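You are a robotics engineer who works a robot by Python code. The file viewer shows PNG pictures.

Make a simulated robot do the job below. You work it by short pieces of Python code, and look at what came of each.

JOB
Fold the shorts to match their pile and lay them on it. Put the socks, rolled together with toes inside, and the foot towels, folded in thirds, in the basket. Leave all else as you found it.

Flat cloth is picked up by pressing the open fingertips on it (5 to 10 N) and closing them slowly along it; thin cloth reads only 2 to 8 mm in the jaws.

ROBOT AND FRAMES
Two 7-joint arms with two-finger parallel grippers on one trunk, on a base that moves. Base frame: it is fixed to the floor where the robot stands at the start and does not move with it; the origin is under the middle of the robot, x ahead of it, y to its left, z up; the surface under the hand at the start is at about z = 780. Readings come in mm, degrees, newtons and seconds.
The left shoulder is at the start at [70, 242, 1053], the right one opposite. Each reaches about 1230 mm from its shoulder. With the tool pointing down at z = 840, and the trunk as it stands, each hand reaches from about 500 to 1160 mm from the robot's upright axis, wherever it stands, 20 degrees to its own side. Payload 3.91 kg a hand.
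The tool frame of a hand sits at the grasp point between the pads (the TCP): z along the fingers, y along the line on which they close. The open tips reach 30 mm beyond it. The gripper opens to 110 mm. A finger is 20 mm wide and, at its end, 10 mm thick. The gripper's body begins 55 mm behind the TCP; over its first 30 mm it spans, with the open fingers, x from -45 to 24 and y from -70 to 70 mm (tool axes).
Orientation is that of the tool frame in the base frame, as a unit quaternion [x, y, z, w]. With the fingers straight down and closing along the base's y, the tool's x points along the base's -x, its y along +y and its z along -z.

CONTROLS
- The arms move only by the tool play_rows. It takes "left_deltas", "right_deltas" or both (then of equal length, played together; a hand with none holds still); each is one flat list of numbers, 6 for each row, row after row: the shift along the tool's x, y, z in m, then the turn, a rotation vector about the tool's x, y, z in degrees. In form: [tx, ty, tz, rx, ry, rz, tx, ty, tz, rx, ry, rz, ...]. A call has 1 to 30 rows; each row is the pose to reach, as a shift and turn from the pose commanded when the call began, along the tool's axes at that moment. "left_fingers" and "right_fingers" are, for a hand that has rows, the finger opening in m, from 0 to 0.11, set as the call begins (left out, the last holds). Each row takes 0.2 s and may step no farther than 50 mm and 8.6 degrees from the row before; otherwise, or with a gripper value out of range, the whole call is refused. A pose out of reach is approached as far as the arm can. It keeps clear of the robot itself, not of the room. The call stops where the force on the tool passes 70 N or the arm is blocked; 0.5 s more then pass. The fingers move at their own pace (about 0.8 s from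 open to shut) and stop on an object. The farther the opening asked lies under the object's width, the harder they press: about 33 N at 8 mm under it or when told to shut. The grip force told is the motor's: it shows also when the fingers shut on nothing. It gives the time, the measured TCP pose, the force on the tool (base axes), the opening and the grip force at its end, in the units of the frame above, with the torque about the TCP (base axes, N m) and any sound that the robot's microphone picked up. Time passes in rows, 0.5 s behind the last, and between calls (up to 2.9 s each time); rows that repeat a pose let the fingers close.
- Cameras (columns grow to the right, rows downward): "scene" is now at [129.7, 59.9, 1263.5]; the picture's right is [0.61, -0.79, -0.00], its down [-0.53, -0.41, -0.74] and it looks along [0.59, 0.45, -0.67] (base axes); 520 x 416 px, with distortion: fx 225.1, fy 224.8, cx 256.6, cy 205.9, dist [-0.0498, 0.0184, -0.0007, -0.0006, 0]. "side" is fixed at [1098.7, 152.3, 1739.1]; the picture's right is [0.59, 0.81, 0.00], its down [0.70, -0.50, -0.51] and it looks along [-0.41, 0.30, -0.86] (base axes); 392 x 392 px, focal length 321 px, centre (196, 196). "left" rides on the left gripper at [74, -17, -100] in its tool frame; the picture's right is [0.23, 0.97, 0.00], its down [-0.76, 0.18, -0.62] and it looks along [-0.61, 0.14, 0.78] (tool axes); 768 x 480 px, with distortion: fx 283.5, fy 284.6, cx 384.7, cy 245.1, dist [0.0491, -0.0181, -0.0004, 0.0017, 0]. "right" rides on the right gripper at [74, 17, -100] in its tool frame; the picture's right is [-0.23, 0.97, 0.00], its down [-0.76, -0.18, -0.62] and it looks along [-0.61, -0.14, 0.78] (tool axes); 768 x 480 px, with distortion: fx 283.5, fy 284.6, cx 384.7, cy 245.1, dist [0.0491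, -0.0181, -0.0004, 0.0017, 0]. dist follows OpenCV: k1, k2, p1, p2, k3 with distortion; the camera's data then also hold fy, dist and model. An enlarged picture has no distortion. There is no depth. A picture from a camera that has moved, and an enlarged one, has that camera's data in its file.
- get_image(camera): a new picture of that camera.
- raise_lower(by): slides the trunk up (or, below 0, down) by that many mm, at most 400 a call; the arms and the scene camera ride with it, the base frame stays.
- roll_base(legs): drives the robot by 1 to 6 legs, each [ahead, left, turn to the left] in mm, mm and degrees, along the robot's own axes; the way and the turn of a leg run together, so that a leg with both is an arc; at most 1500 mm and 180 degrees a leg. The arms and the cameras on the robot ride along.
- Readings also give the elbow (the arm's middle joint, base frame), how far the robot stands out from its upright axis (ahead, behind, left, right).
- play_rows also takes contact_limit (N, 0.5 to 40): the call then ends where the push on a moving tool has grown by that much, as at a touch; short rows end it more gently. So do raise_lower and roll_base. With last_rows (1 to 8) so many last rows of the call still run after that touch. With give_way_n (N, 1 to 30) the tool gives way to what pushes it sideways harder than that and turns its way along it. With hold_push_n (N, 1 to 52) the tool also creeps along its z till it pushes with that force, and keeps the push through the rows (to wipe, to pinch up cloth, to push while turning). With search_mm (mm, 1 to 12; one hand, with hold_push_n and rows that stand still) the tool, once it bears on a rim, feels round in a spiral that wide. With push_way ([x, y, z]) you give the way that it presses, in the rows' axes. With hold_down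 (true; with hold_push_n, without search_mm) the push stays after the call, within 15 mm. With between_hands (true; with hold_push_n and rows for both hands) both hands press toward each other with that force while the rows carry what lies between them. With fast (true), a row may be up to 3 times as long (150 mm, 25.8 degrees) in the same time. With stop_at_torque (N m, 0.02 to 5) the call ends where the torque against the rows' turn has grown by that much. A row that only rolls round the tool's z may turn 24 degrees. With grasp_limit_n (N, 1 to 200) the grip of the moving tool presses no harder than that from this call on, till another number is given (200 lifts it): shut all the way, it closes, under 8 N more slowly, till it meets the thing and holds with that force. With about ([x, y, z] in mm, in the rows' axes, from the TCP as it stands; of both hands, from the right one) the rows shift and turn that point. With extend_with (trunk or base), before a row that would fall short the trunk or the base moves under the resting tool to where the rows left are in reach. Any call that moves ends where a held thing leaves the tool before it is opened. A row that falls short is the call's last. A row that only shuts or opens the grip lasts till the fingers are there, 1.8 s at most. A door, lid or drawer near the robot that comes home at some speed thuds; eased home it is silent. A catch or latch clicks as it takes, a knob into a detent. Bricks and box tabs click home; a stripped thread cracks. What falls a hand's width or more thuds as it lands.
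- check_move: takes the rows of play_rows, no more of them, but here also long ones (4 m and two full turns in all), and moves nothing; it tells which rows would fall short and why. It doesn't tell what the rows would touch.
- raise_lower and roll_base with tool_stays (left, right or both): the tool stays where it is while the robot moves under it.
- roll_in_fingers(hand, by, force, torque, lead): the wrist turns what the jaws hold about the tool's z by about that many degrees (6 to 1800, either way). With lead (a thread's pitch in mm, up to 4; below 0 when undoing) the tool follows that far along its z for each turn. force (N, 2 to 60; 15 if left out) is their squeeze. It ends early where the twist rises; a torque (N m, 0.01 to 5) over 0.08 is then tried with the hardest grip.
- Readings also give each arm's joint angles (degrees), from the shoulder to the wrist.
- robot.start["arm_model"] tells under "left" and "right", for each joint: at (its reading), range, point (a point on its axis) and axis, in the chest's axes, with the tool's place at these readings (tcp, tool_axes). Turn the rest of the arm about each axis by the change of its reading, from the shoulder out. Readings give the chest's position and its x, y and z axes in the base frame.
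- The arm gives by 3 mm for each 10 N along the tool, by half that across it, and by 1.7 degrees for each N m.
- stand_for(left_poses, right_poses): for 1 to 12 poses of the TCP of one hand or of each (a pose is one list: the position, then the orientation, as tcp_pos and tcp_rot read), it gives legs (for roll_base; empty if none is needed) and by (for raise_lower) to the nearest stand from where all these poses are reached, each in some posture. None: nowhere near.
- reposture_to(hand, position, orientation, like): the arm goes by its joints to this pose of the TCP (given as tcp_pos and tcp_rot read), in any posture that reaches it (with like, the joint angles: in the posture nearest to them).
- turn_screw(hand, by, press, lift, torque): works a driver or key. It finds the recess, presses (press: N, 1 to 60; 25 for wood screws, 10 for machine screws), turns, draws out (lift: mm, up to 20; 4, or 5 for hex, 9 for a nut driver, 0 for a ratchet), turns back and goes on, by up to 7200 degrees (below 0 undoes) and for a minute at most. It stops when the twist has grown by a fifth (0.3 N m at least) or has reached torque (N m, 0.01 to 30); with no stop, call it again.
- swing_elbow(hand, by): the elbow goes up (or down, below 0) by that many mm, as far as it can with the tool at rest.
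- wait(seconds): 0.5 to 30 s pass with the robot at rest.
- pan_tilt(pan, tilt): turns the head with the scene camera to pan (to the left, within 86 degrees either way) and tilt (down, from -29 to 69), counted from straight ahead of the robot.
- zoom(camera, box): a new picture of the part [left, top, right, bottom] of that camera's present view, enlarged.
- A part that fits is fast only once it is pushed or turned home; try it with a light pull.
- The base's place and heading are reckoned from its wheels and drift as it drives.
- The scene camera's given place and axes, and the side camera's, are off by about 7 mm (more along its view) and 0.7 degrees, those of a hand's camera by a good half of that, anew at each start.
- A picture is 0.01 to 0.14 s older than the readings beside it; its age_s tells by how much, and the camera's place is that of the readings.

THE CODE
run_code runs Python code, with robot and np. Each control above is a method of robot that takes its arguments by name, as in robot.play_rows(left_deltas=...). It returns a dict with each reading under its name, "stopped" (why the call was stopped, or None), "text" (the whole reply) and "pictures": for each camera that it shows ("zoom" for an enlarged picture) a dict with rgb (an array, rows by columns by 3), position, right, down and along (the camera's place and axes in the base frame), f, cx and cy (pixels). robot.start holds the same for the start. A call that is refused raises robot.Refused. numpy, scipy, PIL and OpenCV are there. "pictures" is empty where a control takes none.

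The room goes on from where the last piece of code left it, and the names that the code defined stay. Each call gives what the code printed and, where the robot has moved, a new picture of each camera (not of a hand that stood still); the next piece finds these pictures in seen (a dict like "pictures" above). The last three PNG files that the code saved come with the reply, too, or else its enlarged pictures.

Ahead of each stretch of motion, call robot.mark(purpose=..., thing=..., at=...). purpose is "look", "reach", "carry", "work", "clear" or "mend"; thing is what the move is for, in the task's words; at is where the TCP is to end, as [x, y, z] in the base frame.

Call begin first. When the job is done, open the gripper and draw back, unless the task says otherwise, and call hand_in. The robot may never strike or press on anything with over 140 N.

Request:
begin()

```text
The code runs in /workdir/runs/start0.
clock: 0.0
left_tcp_pos: [435.8, 675.2, 952.6]
left_tcp_rot: [0.0, 1.0, 0.0, 0.0]
left_force: [0.0, 0.0, 0.0]
left_wrist_torque: [0.0, 0.0, 0.0]
left_gripper_width: 110.0
left_gripper_force: 0.1
left_joint angles: [-55.9, 72.6, 75.3, 122.5, 91.1, -110.1, 16.6]
left_elbow: [-30.0, 769.0, 974.0]
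right_tcp_pos: [636.5, 79.9, 1029.9]
right_tcp_rot: [0.001, 1.0, 0.0, 0.0]
right_force: [0.0, 0.0, 0.0]
right_wrist_torque: [0.0, 0.0, 0.0]
right_gripper_width: 110.0
right_gripper_force: 0.0
right_joint angles: [101.9, 22.8, -84.1, 109.0, 103.5, -95.9, 87.5]
right_elbow: [571.0, -418.0, 1162.0]
trunk travel left (down, up): [-498.0, 442.0]
robot x, y, heading: [0.0, 1.2, -0.1]
stands out: [690.0, 270.0, 850.0, 490.0]
chest position: [7.0, 4.5, 1052.6]
chest axes: [[1.0, -0.0003, -0.0066], [0.0002, 1.0, -0.0043], [0.0066, 0.0043, 1.0]]
head pan, tilt: [37.4, 41.9]
at 0 s; pictures: scene, right, left, side
```

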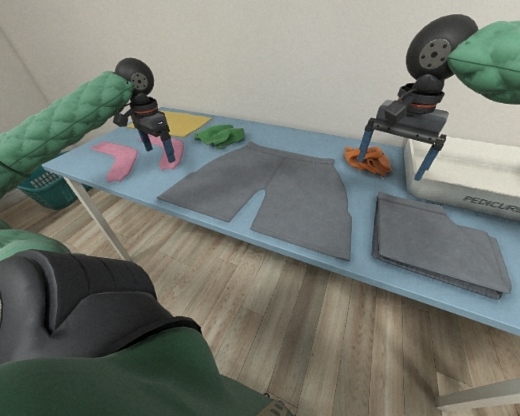

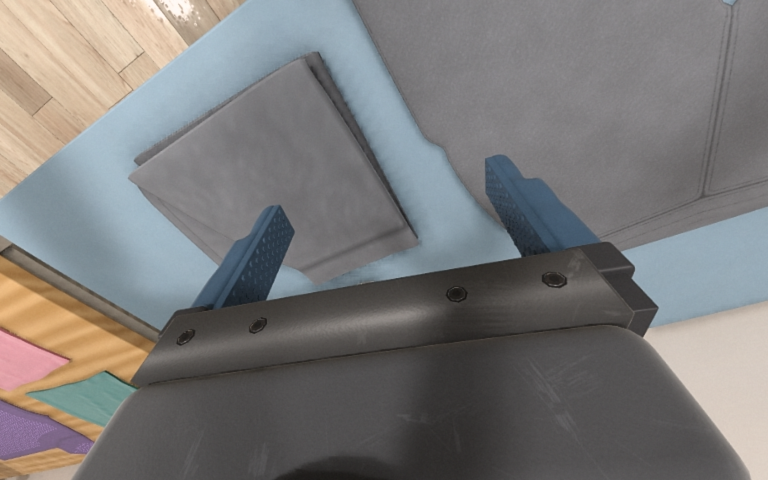

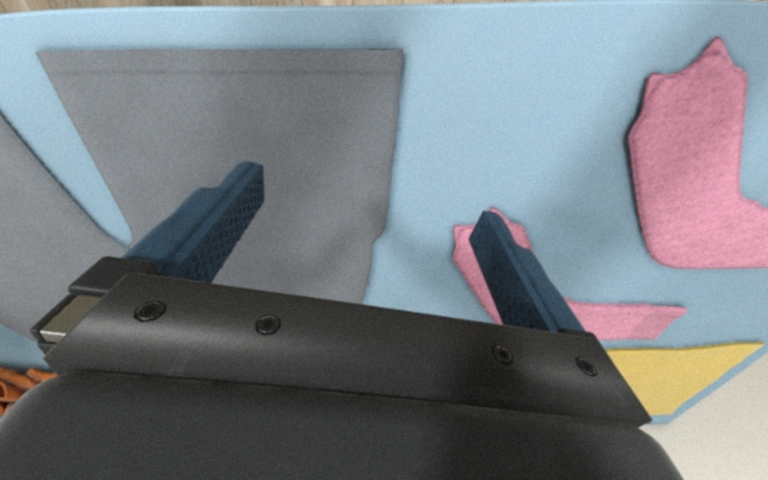

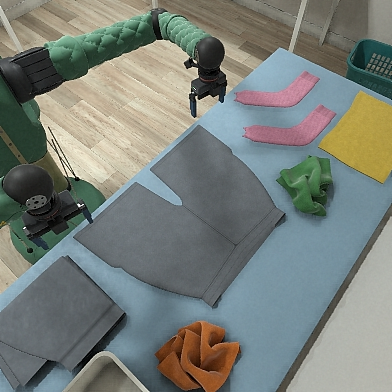

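```python
import cv2
from PIL import Image
print(robot.start.keys())
for k,v in robot.start['pictures'].items():
    print(k,{a:(b if a!='rgb' else b.shape) for a,b in v.items()})
def save(p,name,s=1):
    im=p['rgb'] if isinstance(p,dict) else p
    if s!=1: im=cv2.resize(im,None,fx=s,fy=s,interpolation=cv2.INTER_CUBIC)
    Image.fromarray(im).save(name)
z=robot.zoom(camera='side',box=[0,0,392,392]); print(z['text']); print(z['pictures']['zoom']['rgb'].shape)
save(robot.start['pictures']['side'],'a.png',3)
save(robot.start['pictures']['scene'],'b.png',2.5)
print(robot.start['arm_model'])
```

```text
dict_keys(['stopped', 'text', 'clock', 'left_tcp_pos', 'left_tcp_rot', 'left_force', 'left_wrist_torque', 'left_gripper_width', 'left_gripper_force', 'left_joint angles', 'left_elbow', 'right_tcp_pos', 'right_tcp_rot', 'right_force', 'right_wrist_torque', 'right_gripper_width', 'right_gripper_force', 'right_joint angles', 'right_elbow', 'trunk travel left (down, up)', 'robot x, y, heading', 'stands out', 'chest position', 'chest axes', 'head pan, tilt', 'pictures', 'arm_model'])
scene {'position': array([ 129.7,   59.9, 1263.5]), 'right': array([ 6.077e-01, -7.942e-01, -6.000e-04]), 'down': array([-0.5348, -0.4086, -0.7396]), 'along': array([ 0.5871,  0.4498, -0.6731]), 'f': 225.1, 'cx': 256.6, 'cy': 205.9, 'fy': 224.8, 'dist': array([-0.0498,  0.0184, -0.0007, -0.0006,  0.    ]), 'model': 'radial', 'age_s': 0.086, 'rgb': (416, 520, 3)}
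right {'position': array([ 563. ,   97.2, 1130.1]), 'right': array([2.290e-01, 9.734e-01, 8.000e-04]), 'down': array([ 0.7616, -0.1797,  0.6226]), 'along': array([ 0.6062, -0.1419, -0.7826]), 'f': 283.5, 'cx': 384.7, 'cy': 245.1, 'fy': 284.6, 'dist': array([ 0.0491, -0.0181, -0.0004,  0.0017,  0.    ]), 'model': 'radial', 'age_s': 0.103, 'rgb': (480, 768, 3)}
left {'position': array([ 362.9,  657.7, 1052.4]), 'right': array([-0.227 ,  0.9739,  0.001 ]), 'down': array([0.762 , 0.1769, 0.623 ]), 'along': array([ 0.6065,  0.1421, -0.7822]), 'f': 283.5, 'cx': 384.7, 'cy': 245.1, 'fy': 284.6, 'dist': array([ 0.0491, -0.0181, -0.0004,  0.0017,  0.    ]), 'model': 'radial', 'age_s': 0.108, 'rgb': (480, 768, 3)}
side {'position': array([1098.7,  152.3, 1739.1]), 'right': array([0.5857, 0.8105, 0.    ]), 'down': array([ 0.6974, -0.504 , -0.5096]), 'along': array([-0.413 ,  0.2984, -0.8604]), 'f': 320.9, 'cx': 196.0, 'cy': 196.0, 'age_s': 0.083, 'rgb': (392, 392, 3)}
1.00 times; it has an f, cx and cy of its own
(392, 392, 3)
{'left': {'at': [-55.91, 72.6, 75.27, 122.53, 91.13, -110.15, 16.63], 'range': [[-66.0, 170.0], [-23.0, 147.0], [-147.0, 147.0], [2.0, 144.0], [-164.0, 164.0], [-115.0, 115.0], [-172.0, 172.0]], 'point': [[63.0, 151.4, 1.8], [63.0, 238.0, 2.2], [23.0, 392.9, -24.6], [-36.8, 765.1, -75.5], [116.6, 757.5, -18.0], [420.5, 665.6, 102.1], [421.2, 666.0, 47.1]], 'axis': [[0.0, -1.0, -0.0043], [0.566, 0.0035, -0.8244], [0.2466, -0.9549, 0.1652], [0.3474, -0.072, -0.9349], [-0.8954, 0.2707, -0.3536], [-0.2854, -0.9584, -0.0111], [-0.0125, -0.0079, 0.9999]], 'slides': [False, False, False, False, False, False, False], 'tcp': [422.9, 667.1, -87.9], 'tool_axes': [[-0.9999, -0.0007, -0.0125], [-0.0008, 1.0, 0.0079], [0.0125, 0.0079, -0.9999]]}, 'right': {'at': [101.87, 22.84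, -84.14, 109.03, 103.51, -95.94, 87.53], 'range': [[-66.0, 170.0], [-23.0, 147.0], [-147.0, 147.0], [2.0, 144.0], [-164.0, 164.0], [-115.0, 115.0], [-172.0, 172.0]], 'point': [[63.0, -160.4, 0.5], [63.0, -247.0, 0.1], [209.1, -310.1, 31.6], [563.3, -423.3, 111.9], [606.0, -267.3, 138.8], [620.4, 69.7, 176.9], [621.1, 70.2, 121.9]], 'axis': [[0.0, -1.0, -0.0043], [0.2122, 0.0042, -0.9772], [0.9006, -0.3889, 0.1939], [-0.2498, -0.0982, 0.9633], [0.0424, 0.9928, 0.1123], [0.999, -0.0441, 0.0121], [0.0125, 0.0082, -0.9999]], 'slides': [False, False, False, False, False, False, False], 'tcp': [622.7, 71.3, -13.0], 'tool_axes': [[-0.9999, 0.0009, -0.0125], [0.0008, 1.0, 0.0082], [0.0125, 0.0082, -0.9999]]}}
at 0 s; pictures: a.png, b.png
```

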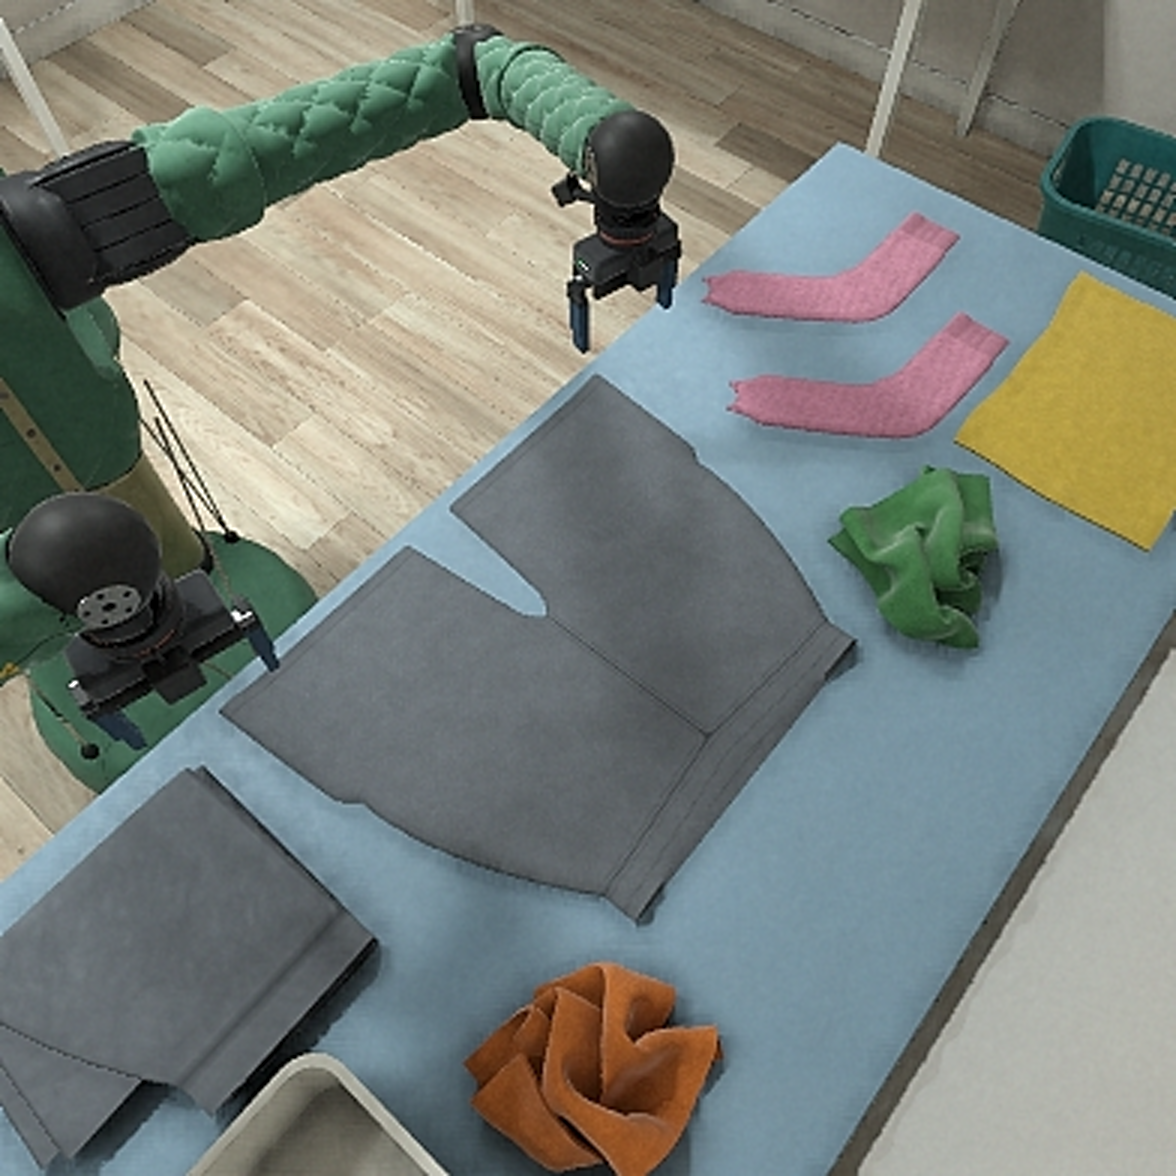

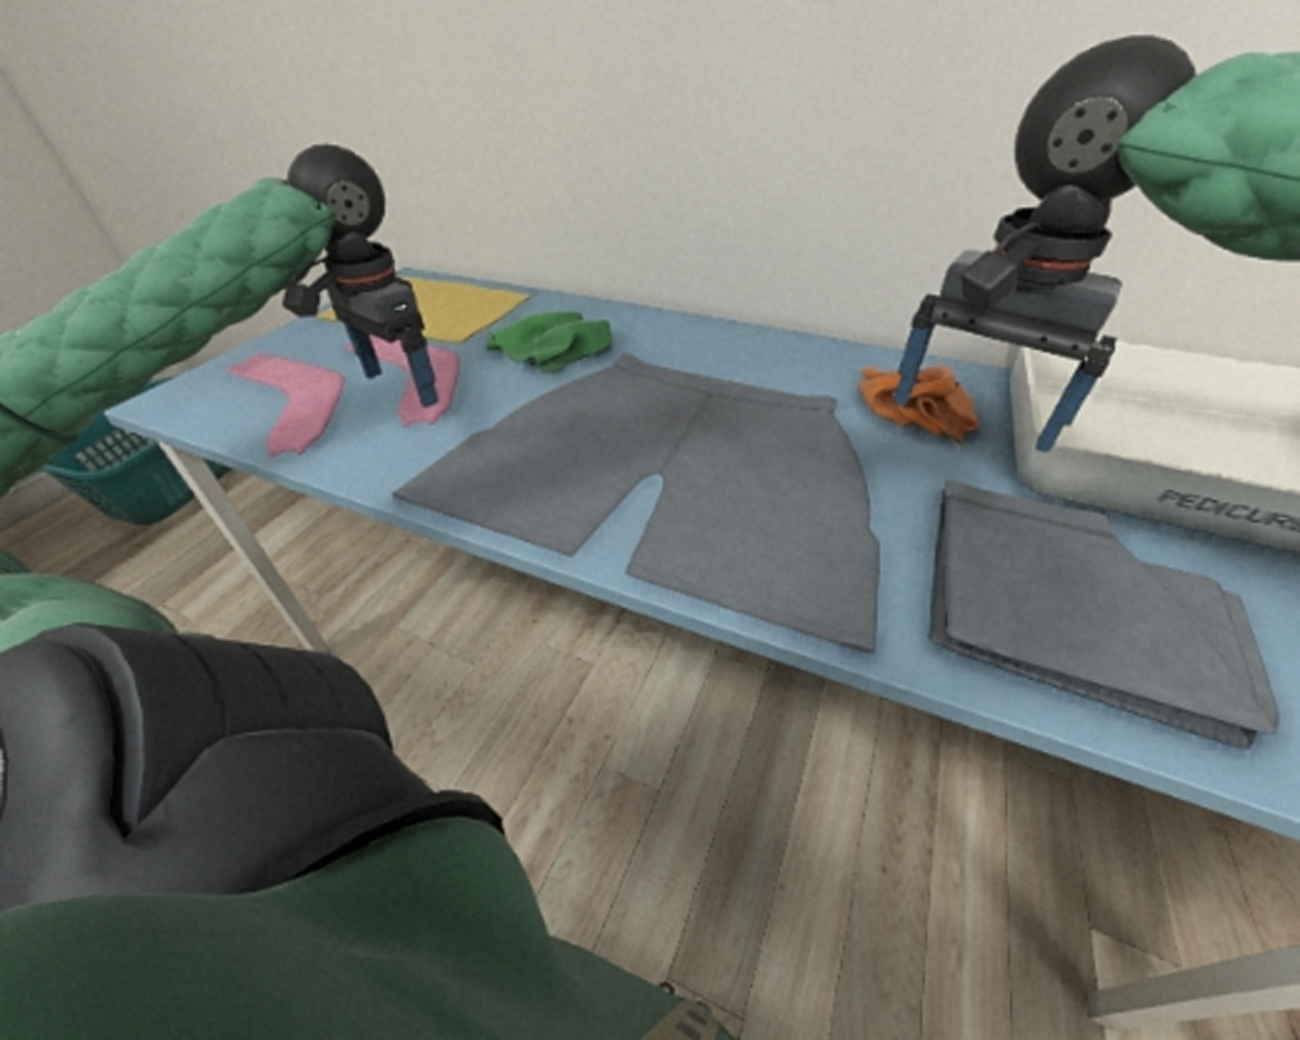

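```python
def zm(cam,box,name,s=1):
    z=robot.zoom(camera=cam,box=box); p=z['pictures']['zoom']; save(p,name,s); return p
p1=zm('scene',[380,120,520,260],'a.png',2)
p2=zm('side',[300,20,392,112],'b.png',2)
p3=zm('right',[0,230,250,480],'c.png',2)
print(p1['rgb'].shape,p1['f'])
```

```text
(417, 520, 3) 647.4
at 0 s; pictures: a.png, b.png, c.png
```

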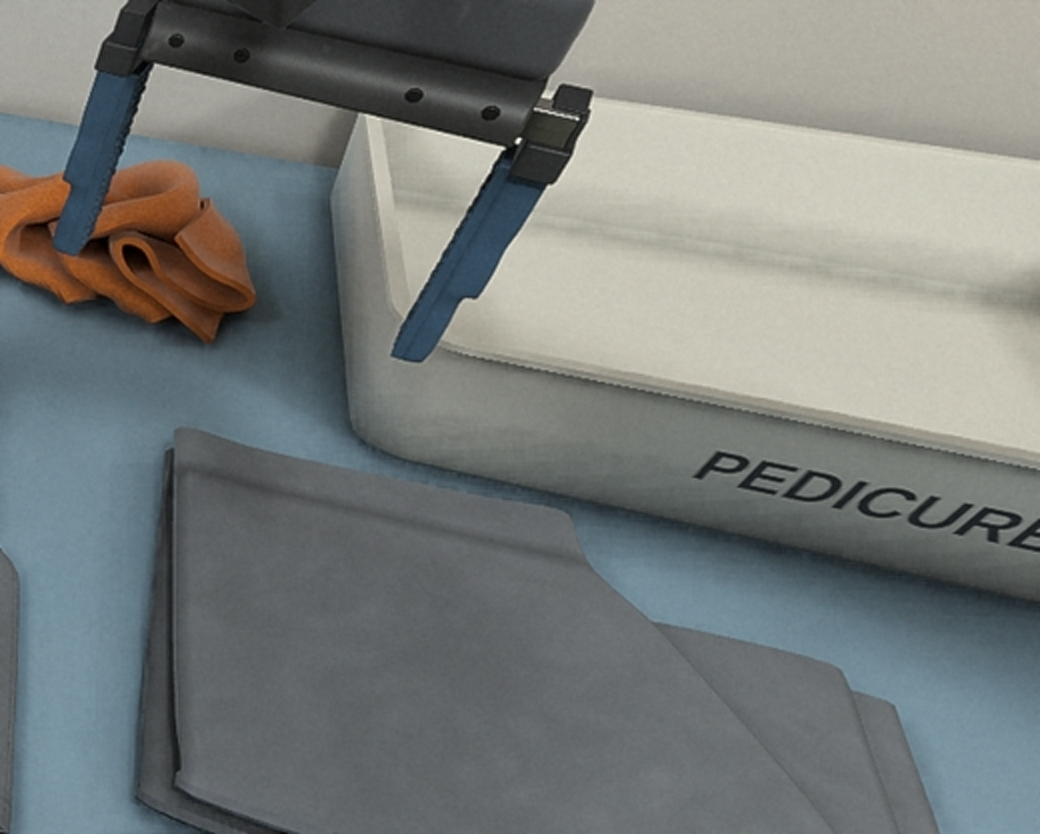

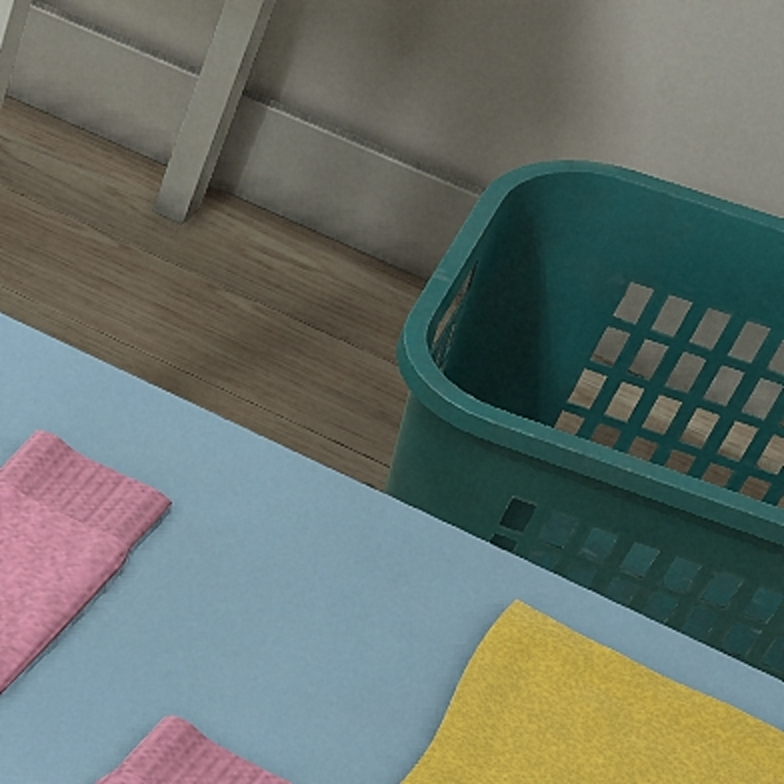

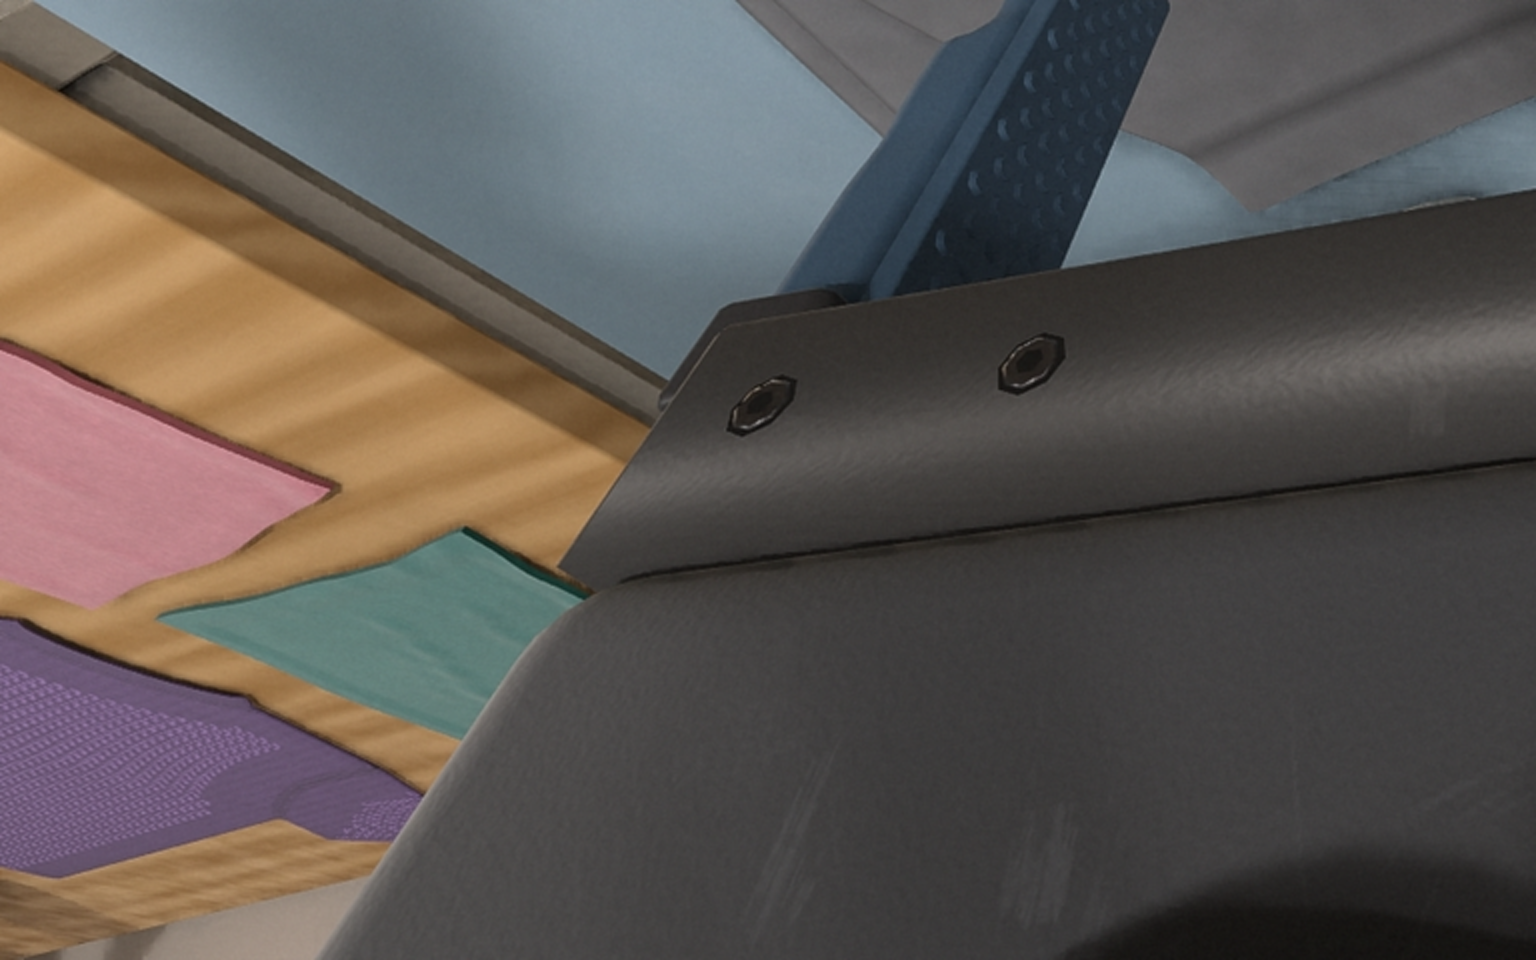

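```python
robot.mark(purpose='look',thing='foot towels and basket',at=[636,80,1030])
r=robot.pan_tilt(pan=-35,tilt=30); print(r['text'])
S1=robot.get_image(camera='scene')['pictures']['scene']; save(S1,'a.png',2.5)
```

```text
clock: 1.8
left_tcp_pos: [436.1, 675.6, 952.7]
left_tcp_rot: [0.0, 1.0, -0.001, -0.001]
left_force: [0.0, 0.3, 0.1]
left_wrist_torque: [-0.03, 0.0, 0.0]
left_gripper_width: 110.0
left_gripper_force: 0.0
left_joint angles: [-55.9, 72.6, 75.3, 122.4, 91.2, -110.2, 16.6]
left_elbow: [-30.0, 769.0, 974.0]
right_tcp_pos: [636.4, 80.3, 1030.0]
right_tcp_rot: [0.001, 1.0, -0.001, -0.001]
right_force: [-0.1, 0.0, -0.2]
right_wrist_torque: [0.0, -0.01, 0.0]
right_gripper_width: 110.0
right_gripper_force: 0.0
right_joint angles: [101.9, 22.8, -84.1, 109.0, 103.6, -96.0, 87.5]
right_elbow: [571.0, -418.0, 1163.0]
trunk travel left (down, up): [-498.0, 442.0]
robot x, y, heading: [0.0, 1.2, -0.1]
stands out: [690.0, 270.0, 850.0, 490.0]
chest position: [7.0, 4.4, 1052.6]
chest axes: [[1.0, -0.0003, -0.0066], [0.0002, 1.0, -0.0042], [0.0066, 0.0042, 1.0]]
head pan, tilt: [-34.9, 30.0]
at 2 s; pictures: scene, side, a.png
```

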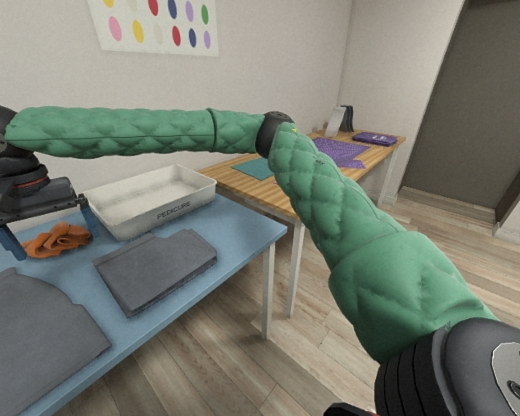

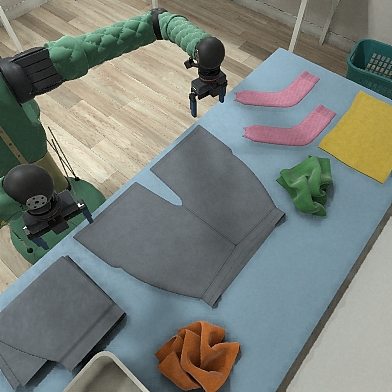

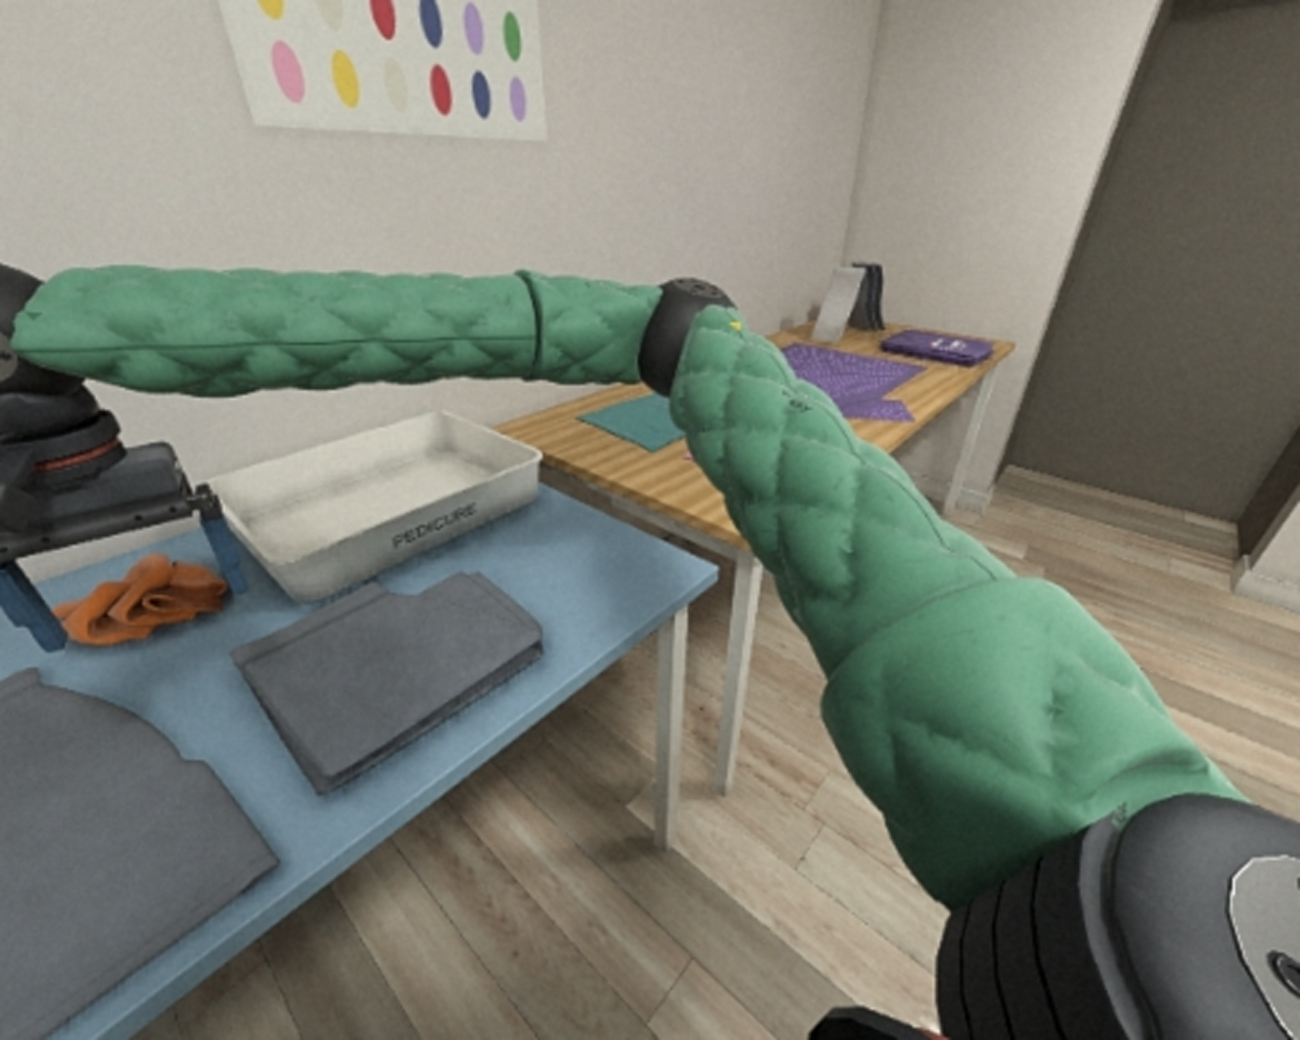

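```python
p1=zm('scene',[190,90,420,230],'a.png',2.5)
p2=zm('scene',[70,150,240,320],'b.png',2.5)
p3=zm('scene',[300,90,410,180],'c.png',2.5)
```

```text
at 2 s; pictures: a.png, b.png, c.png
```

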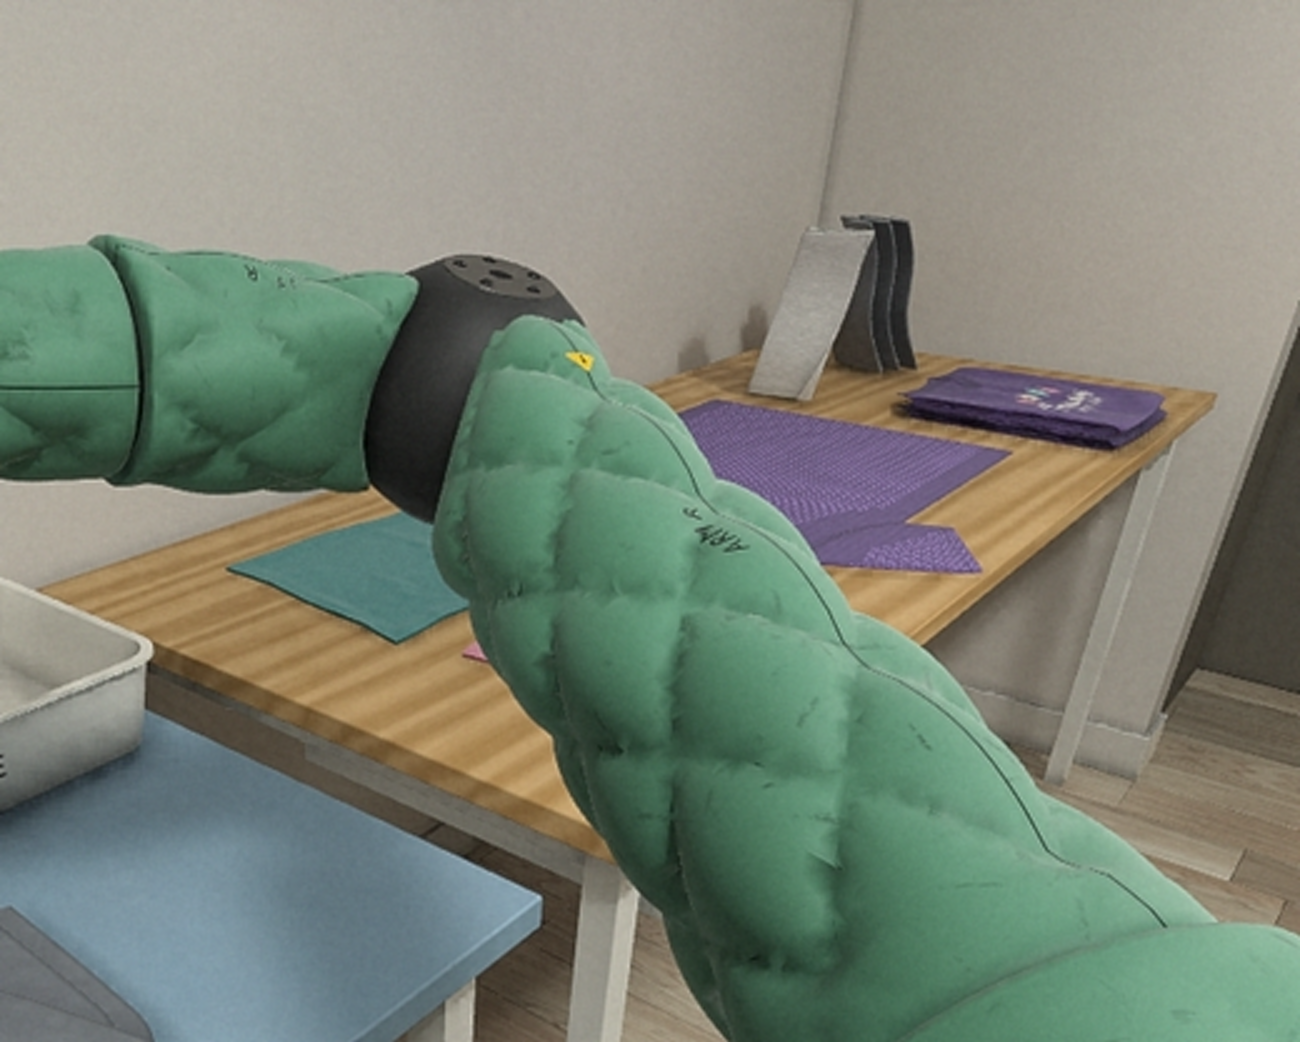

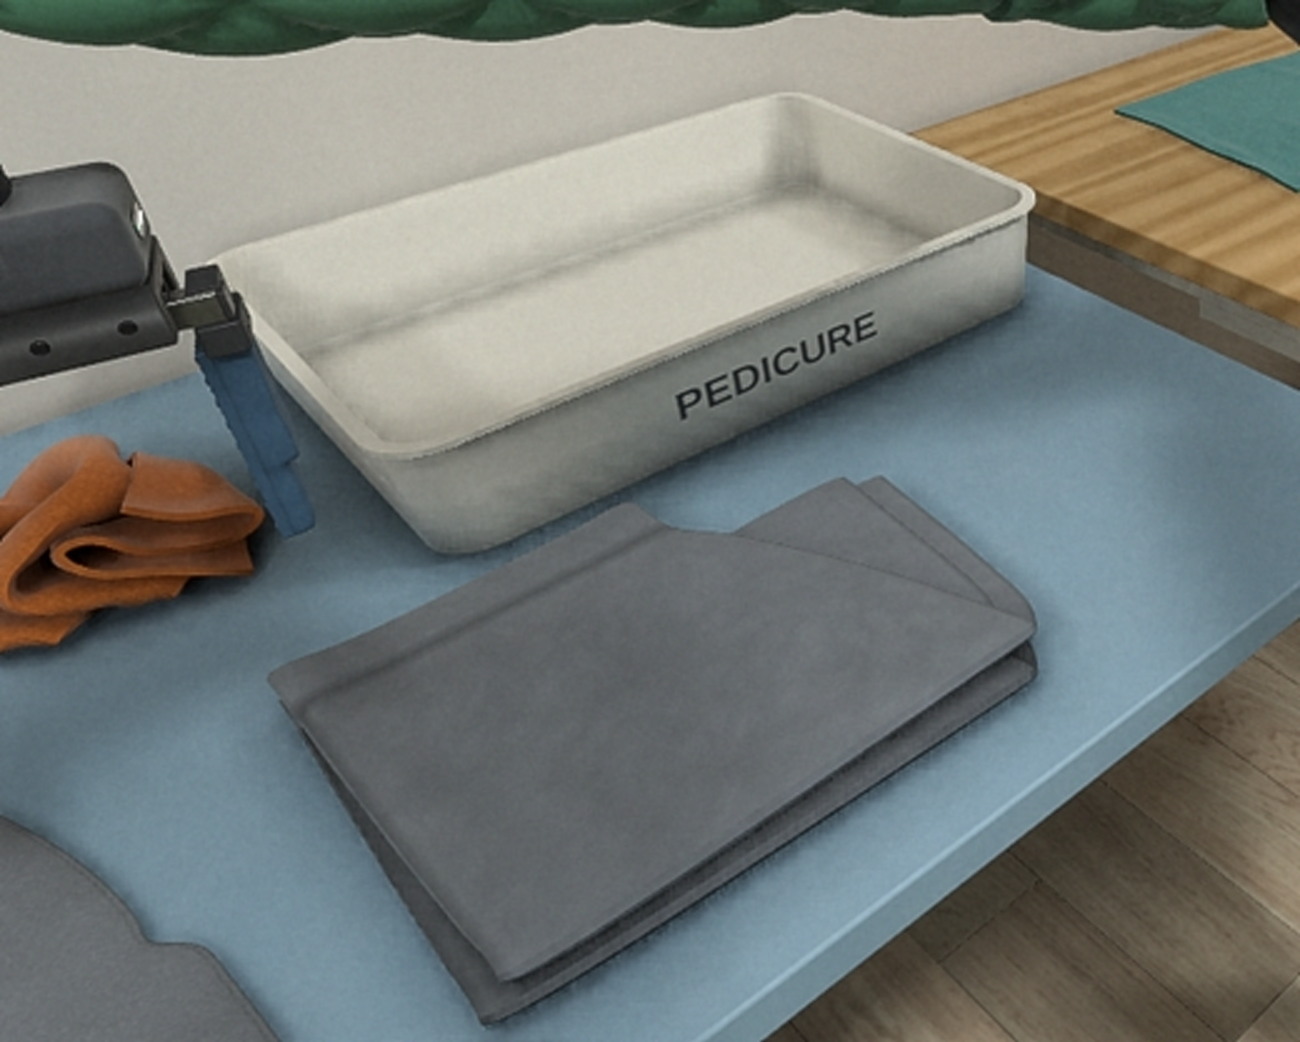

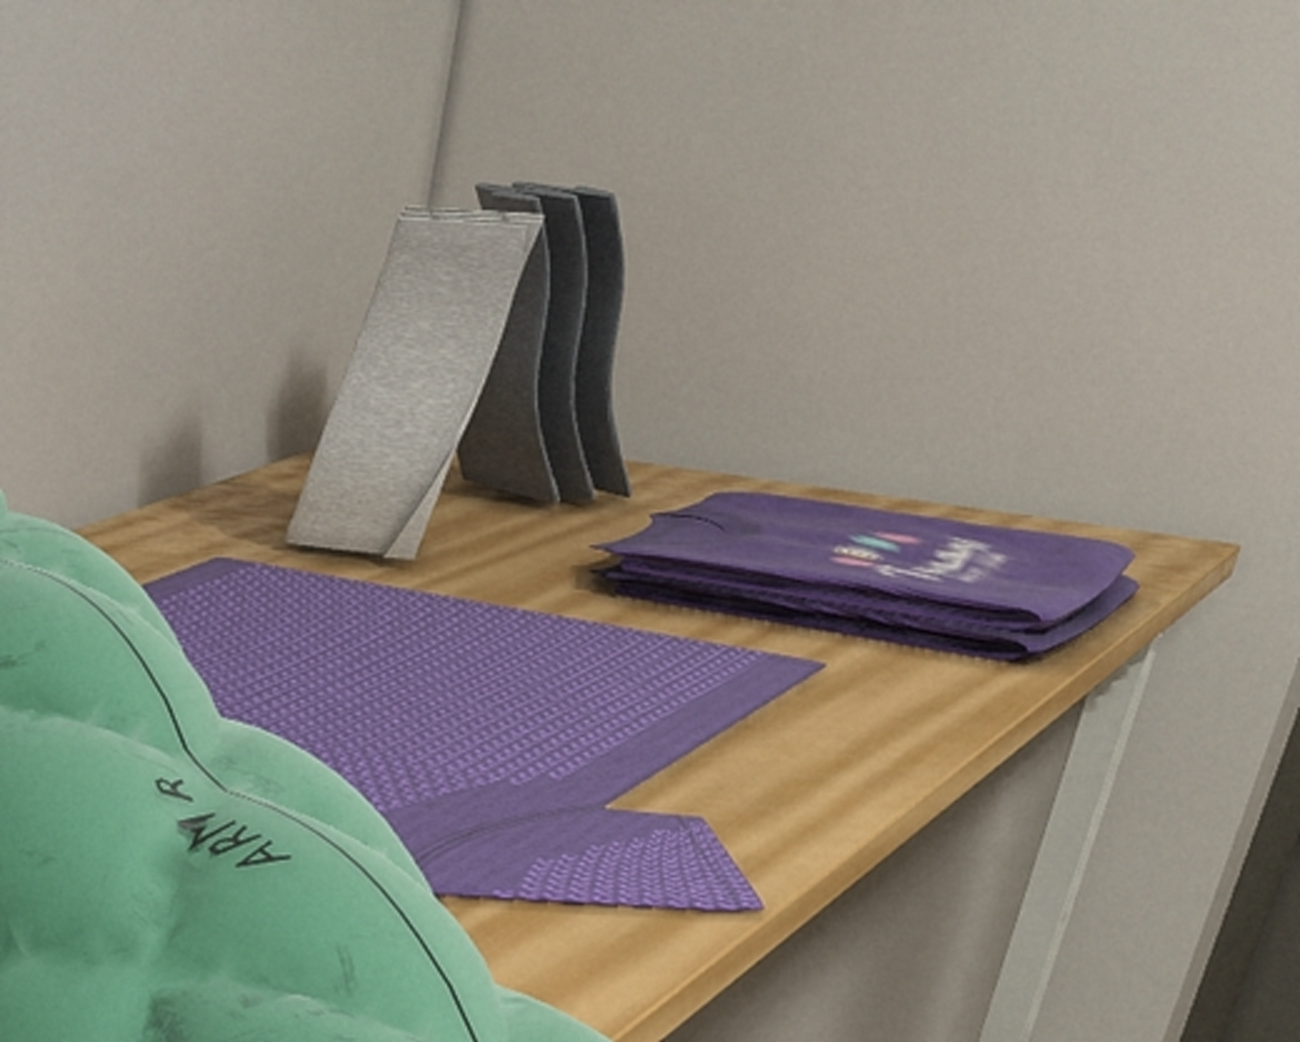

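```python
r=robot.pan_tilt(pan=5,tilt=5)
S2=robot.get_image(camera='scene')['pictures']['scene']; save(S2,'a.png',2.5)
r=robot.pan_tilt(pan=62,tilt=22)
S3=robot.get_image(camera='scene')['pictures']['scene']; save(S3,'b.png',2.5)
```

```text
at 5 s; pictures: scene, side, a.png, b.png
```

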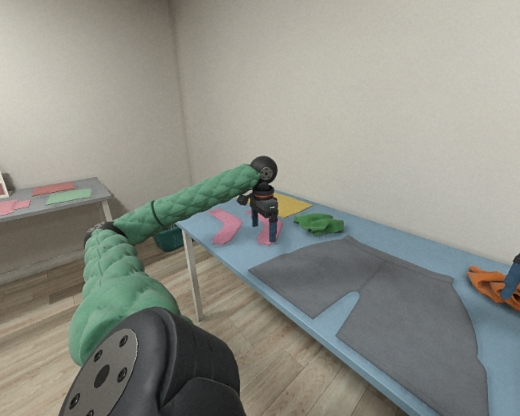

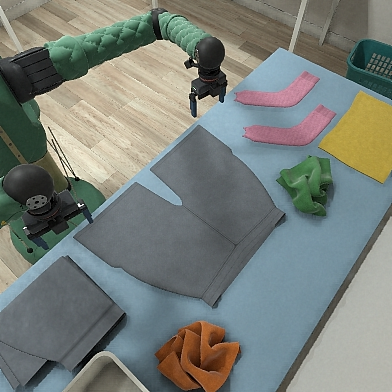

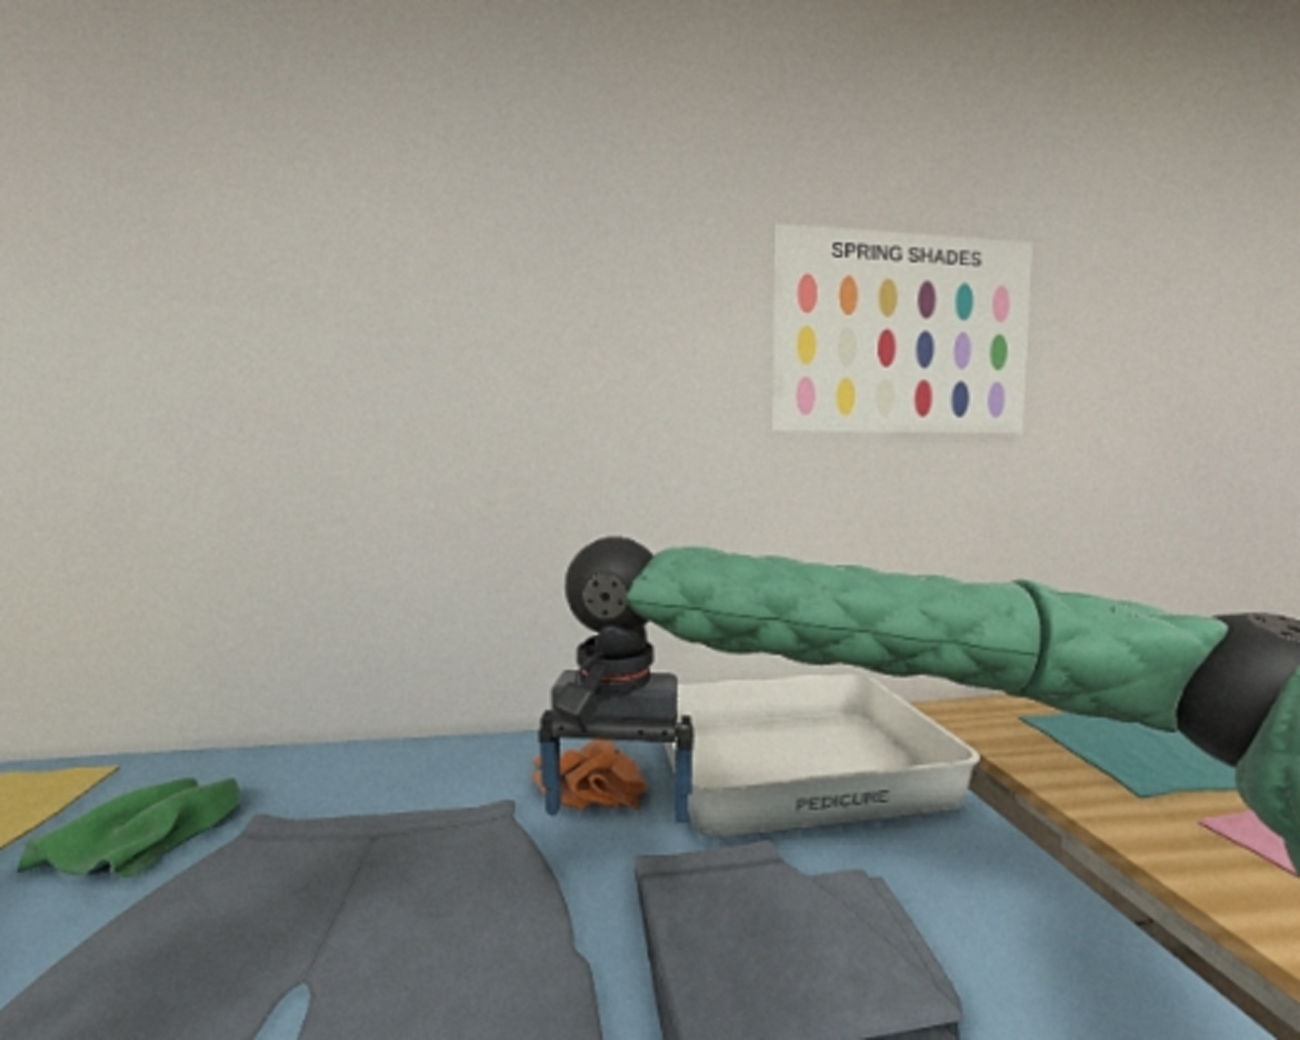

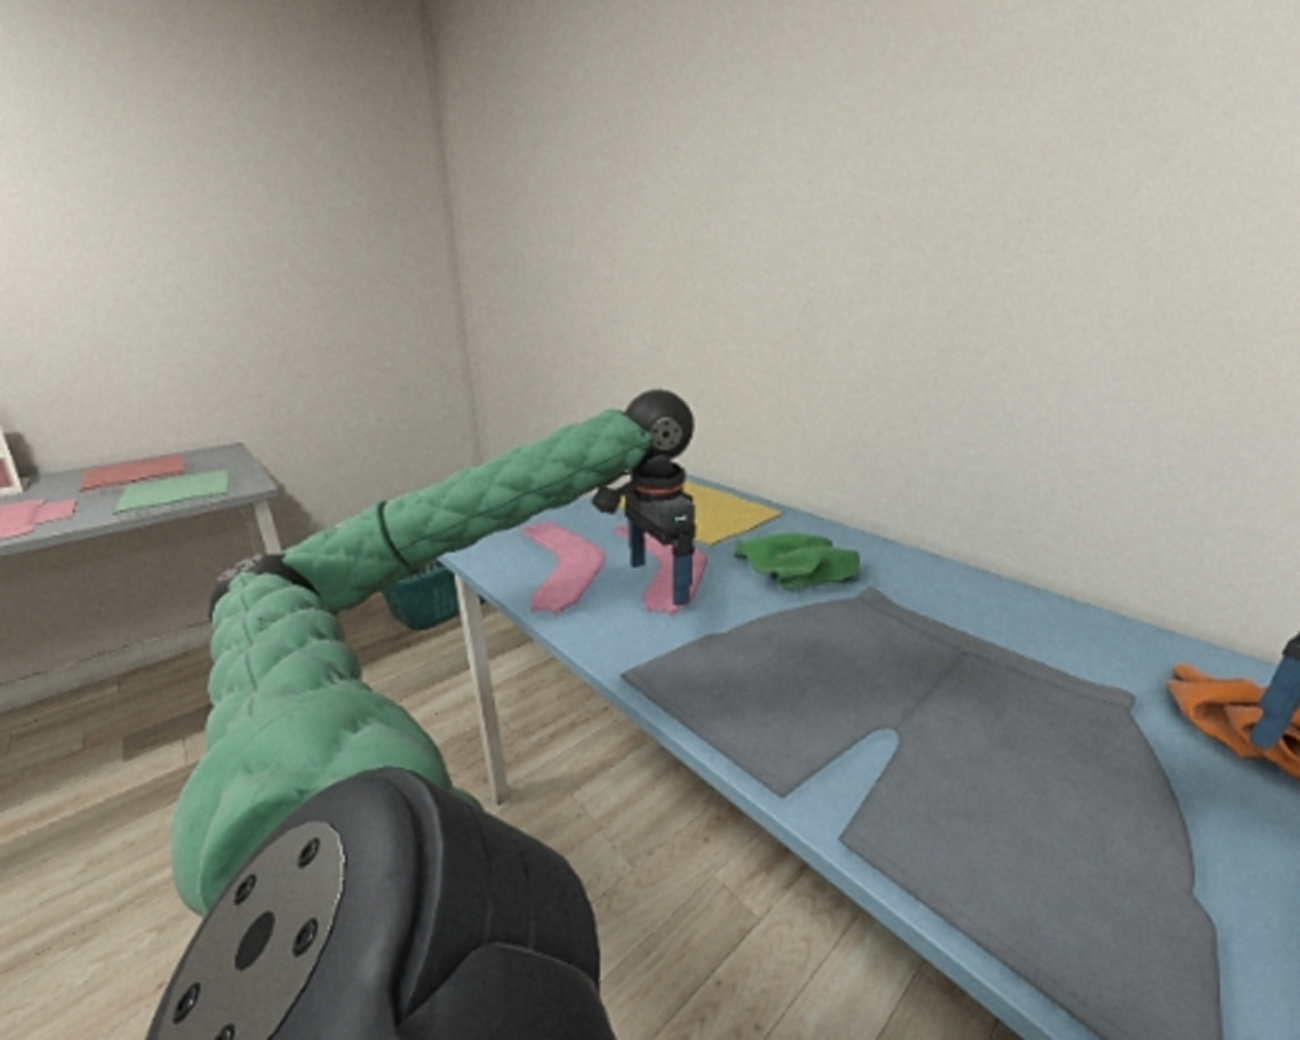

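```python
p1=zm('scene',[0,140,130,240],'a.png',2.5)
p2=zm('side',[260,80,392,230],'b.png',3)
p3=zm('side',[140,290,250,392],'c.png',3)
```

```text
at 5 s; pictures: a.png, b.png, c.png
```

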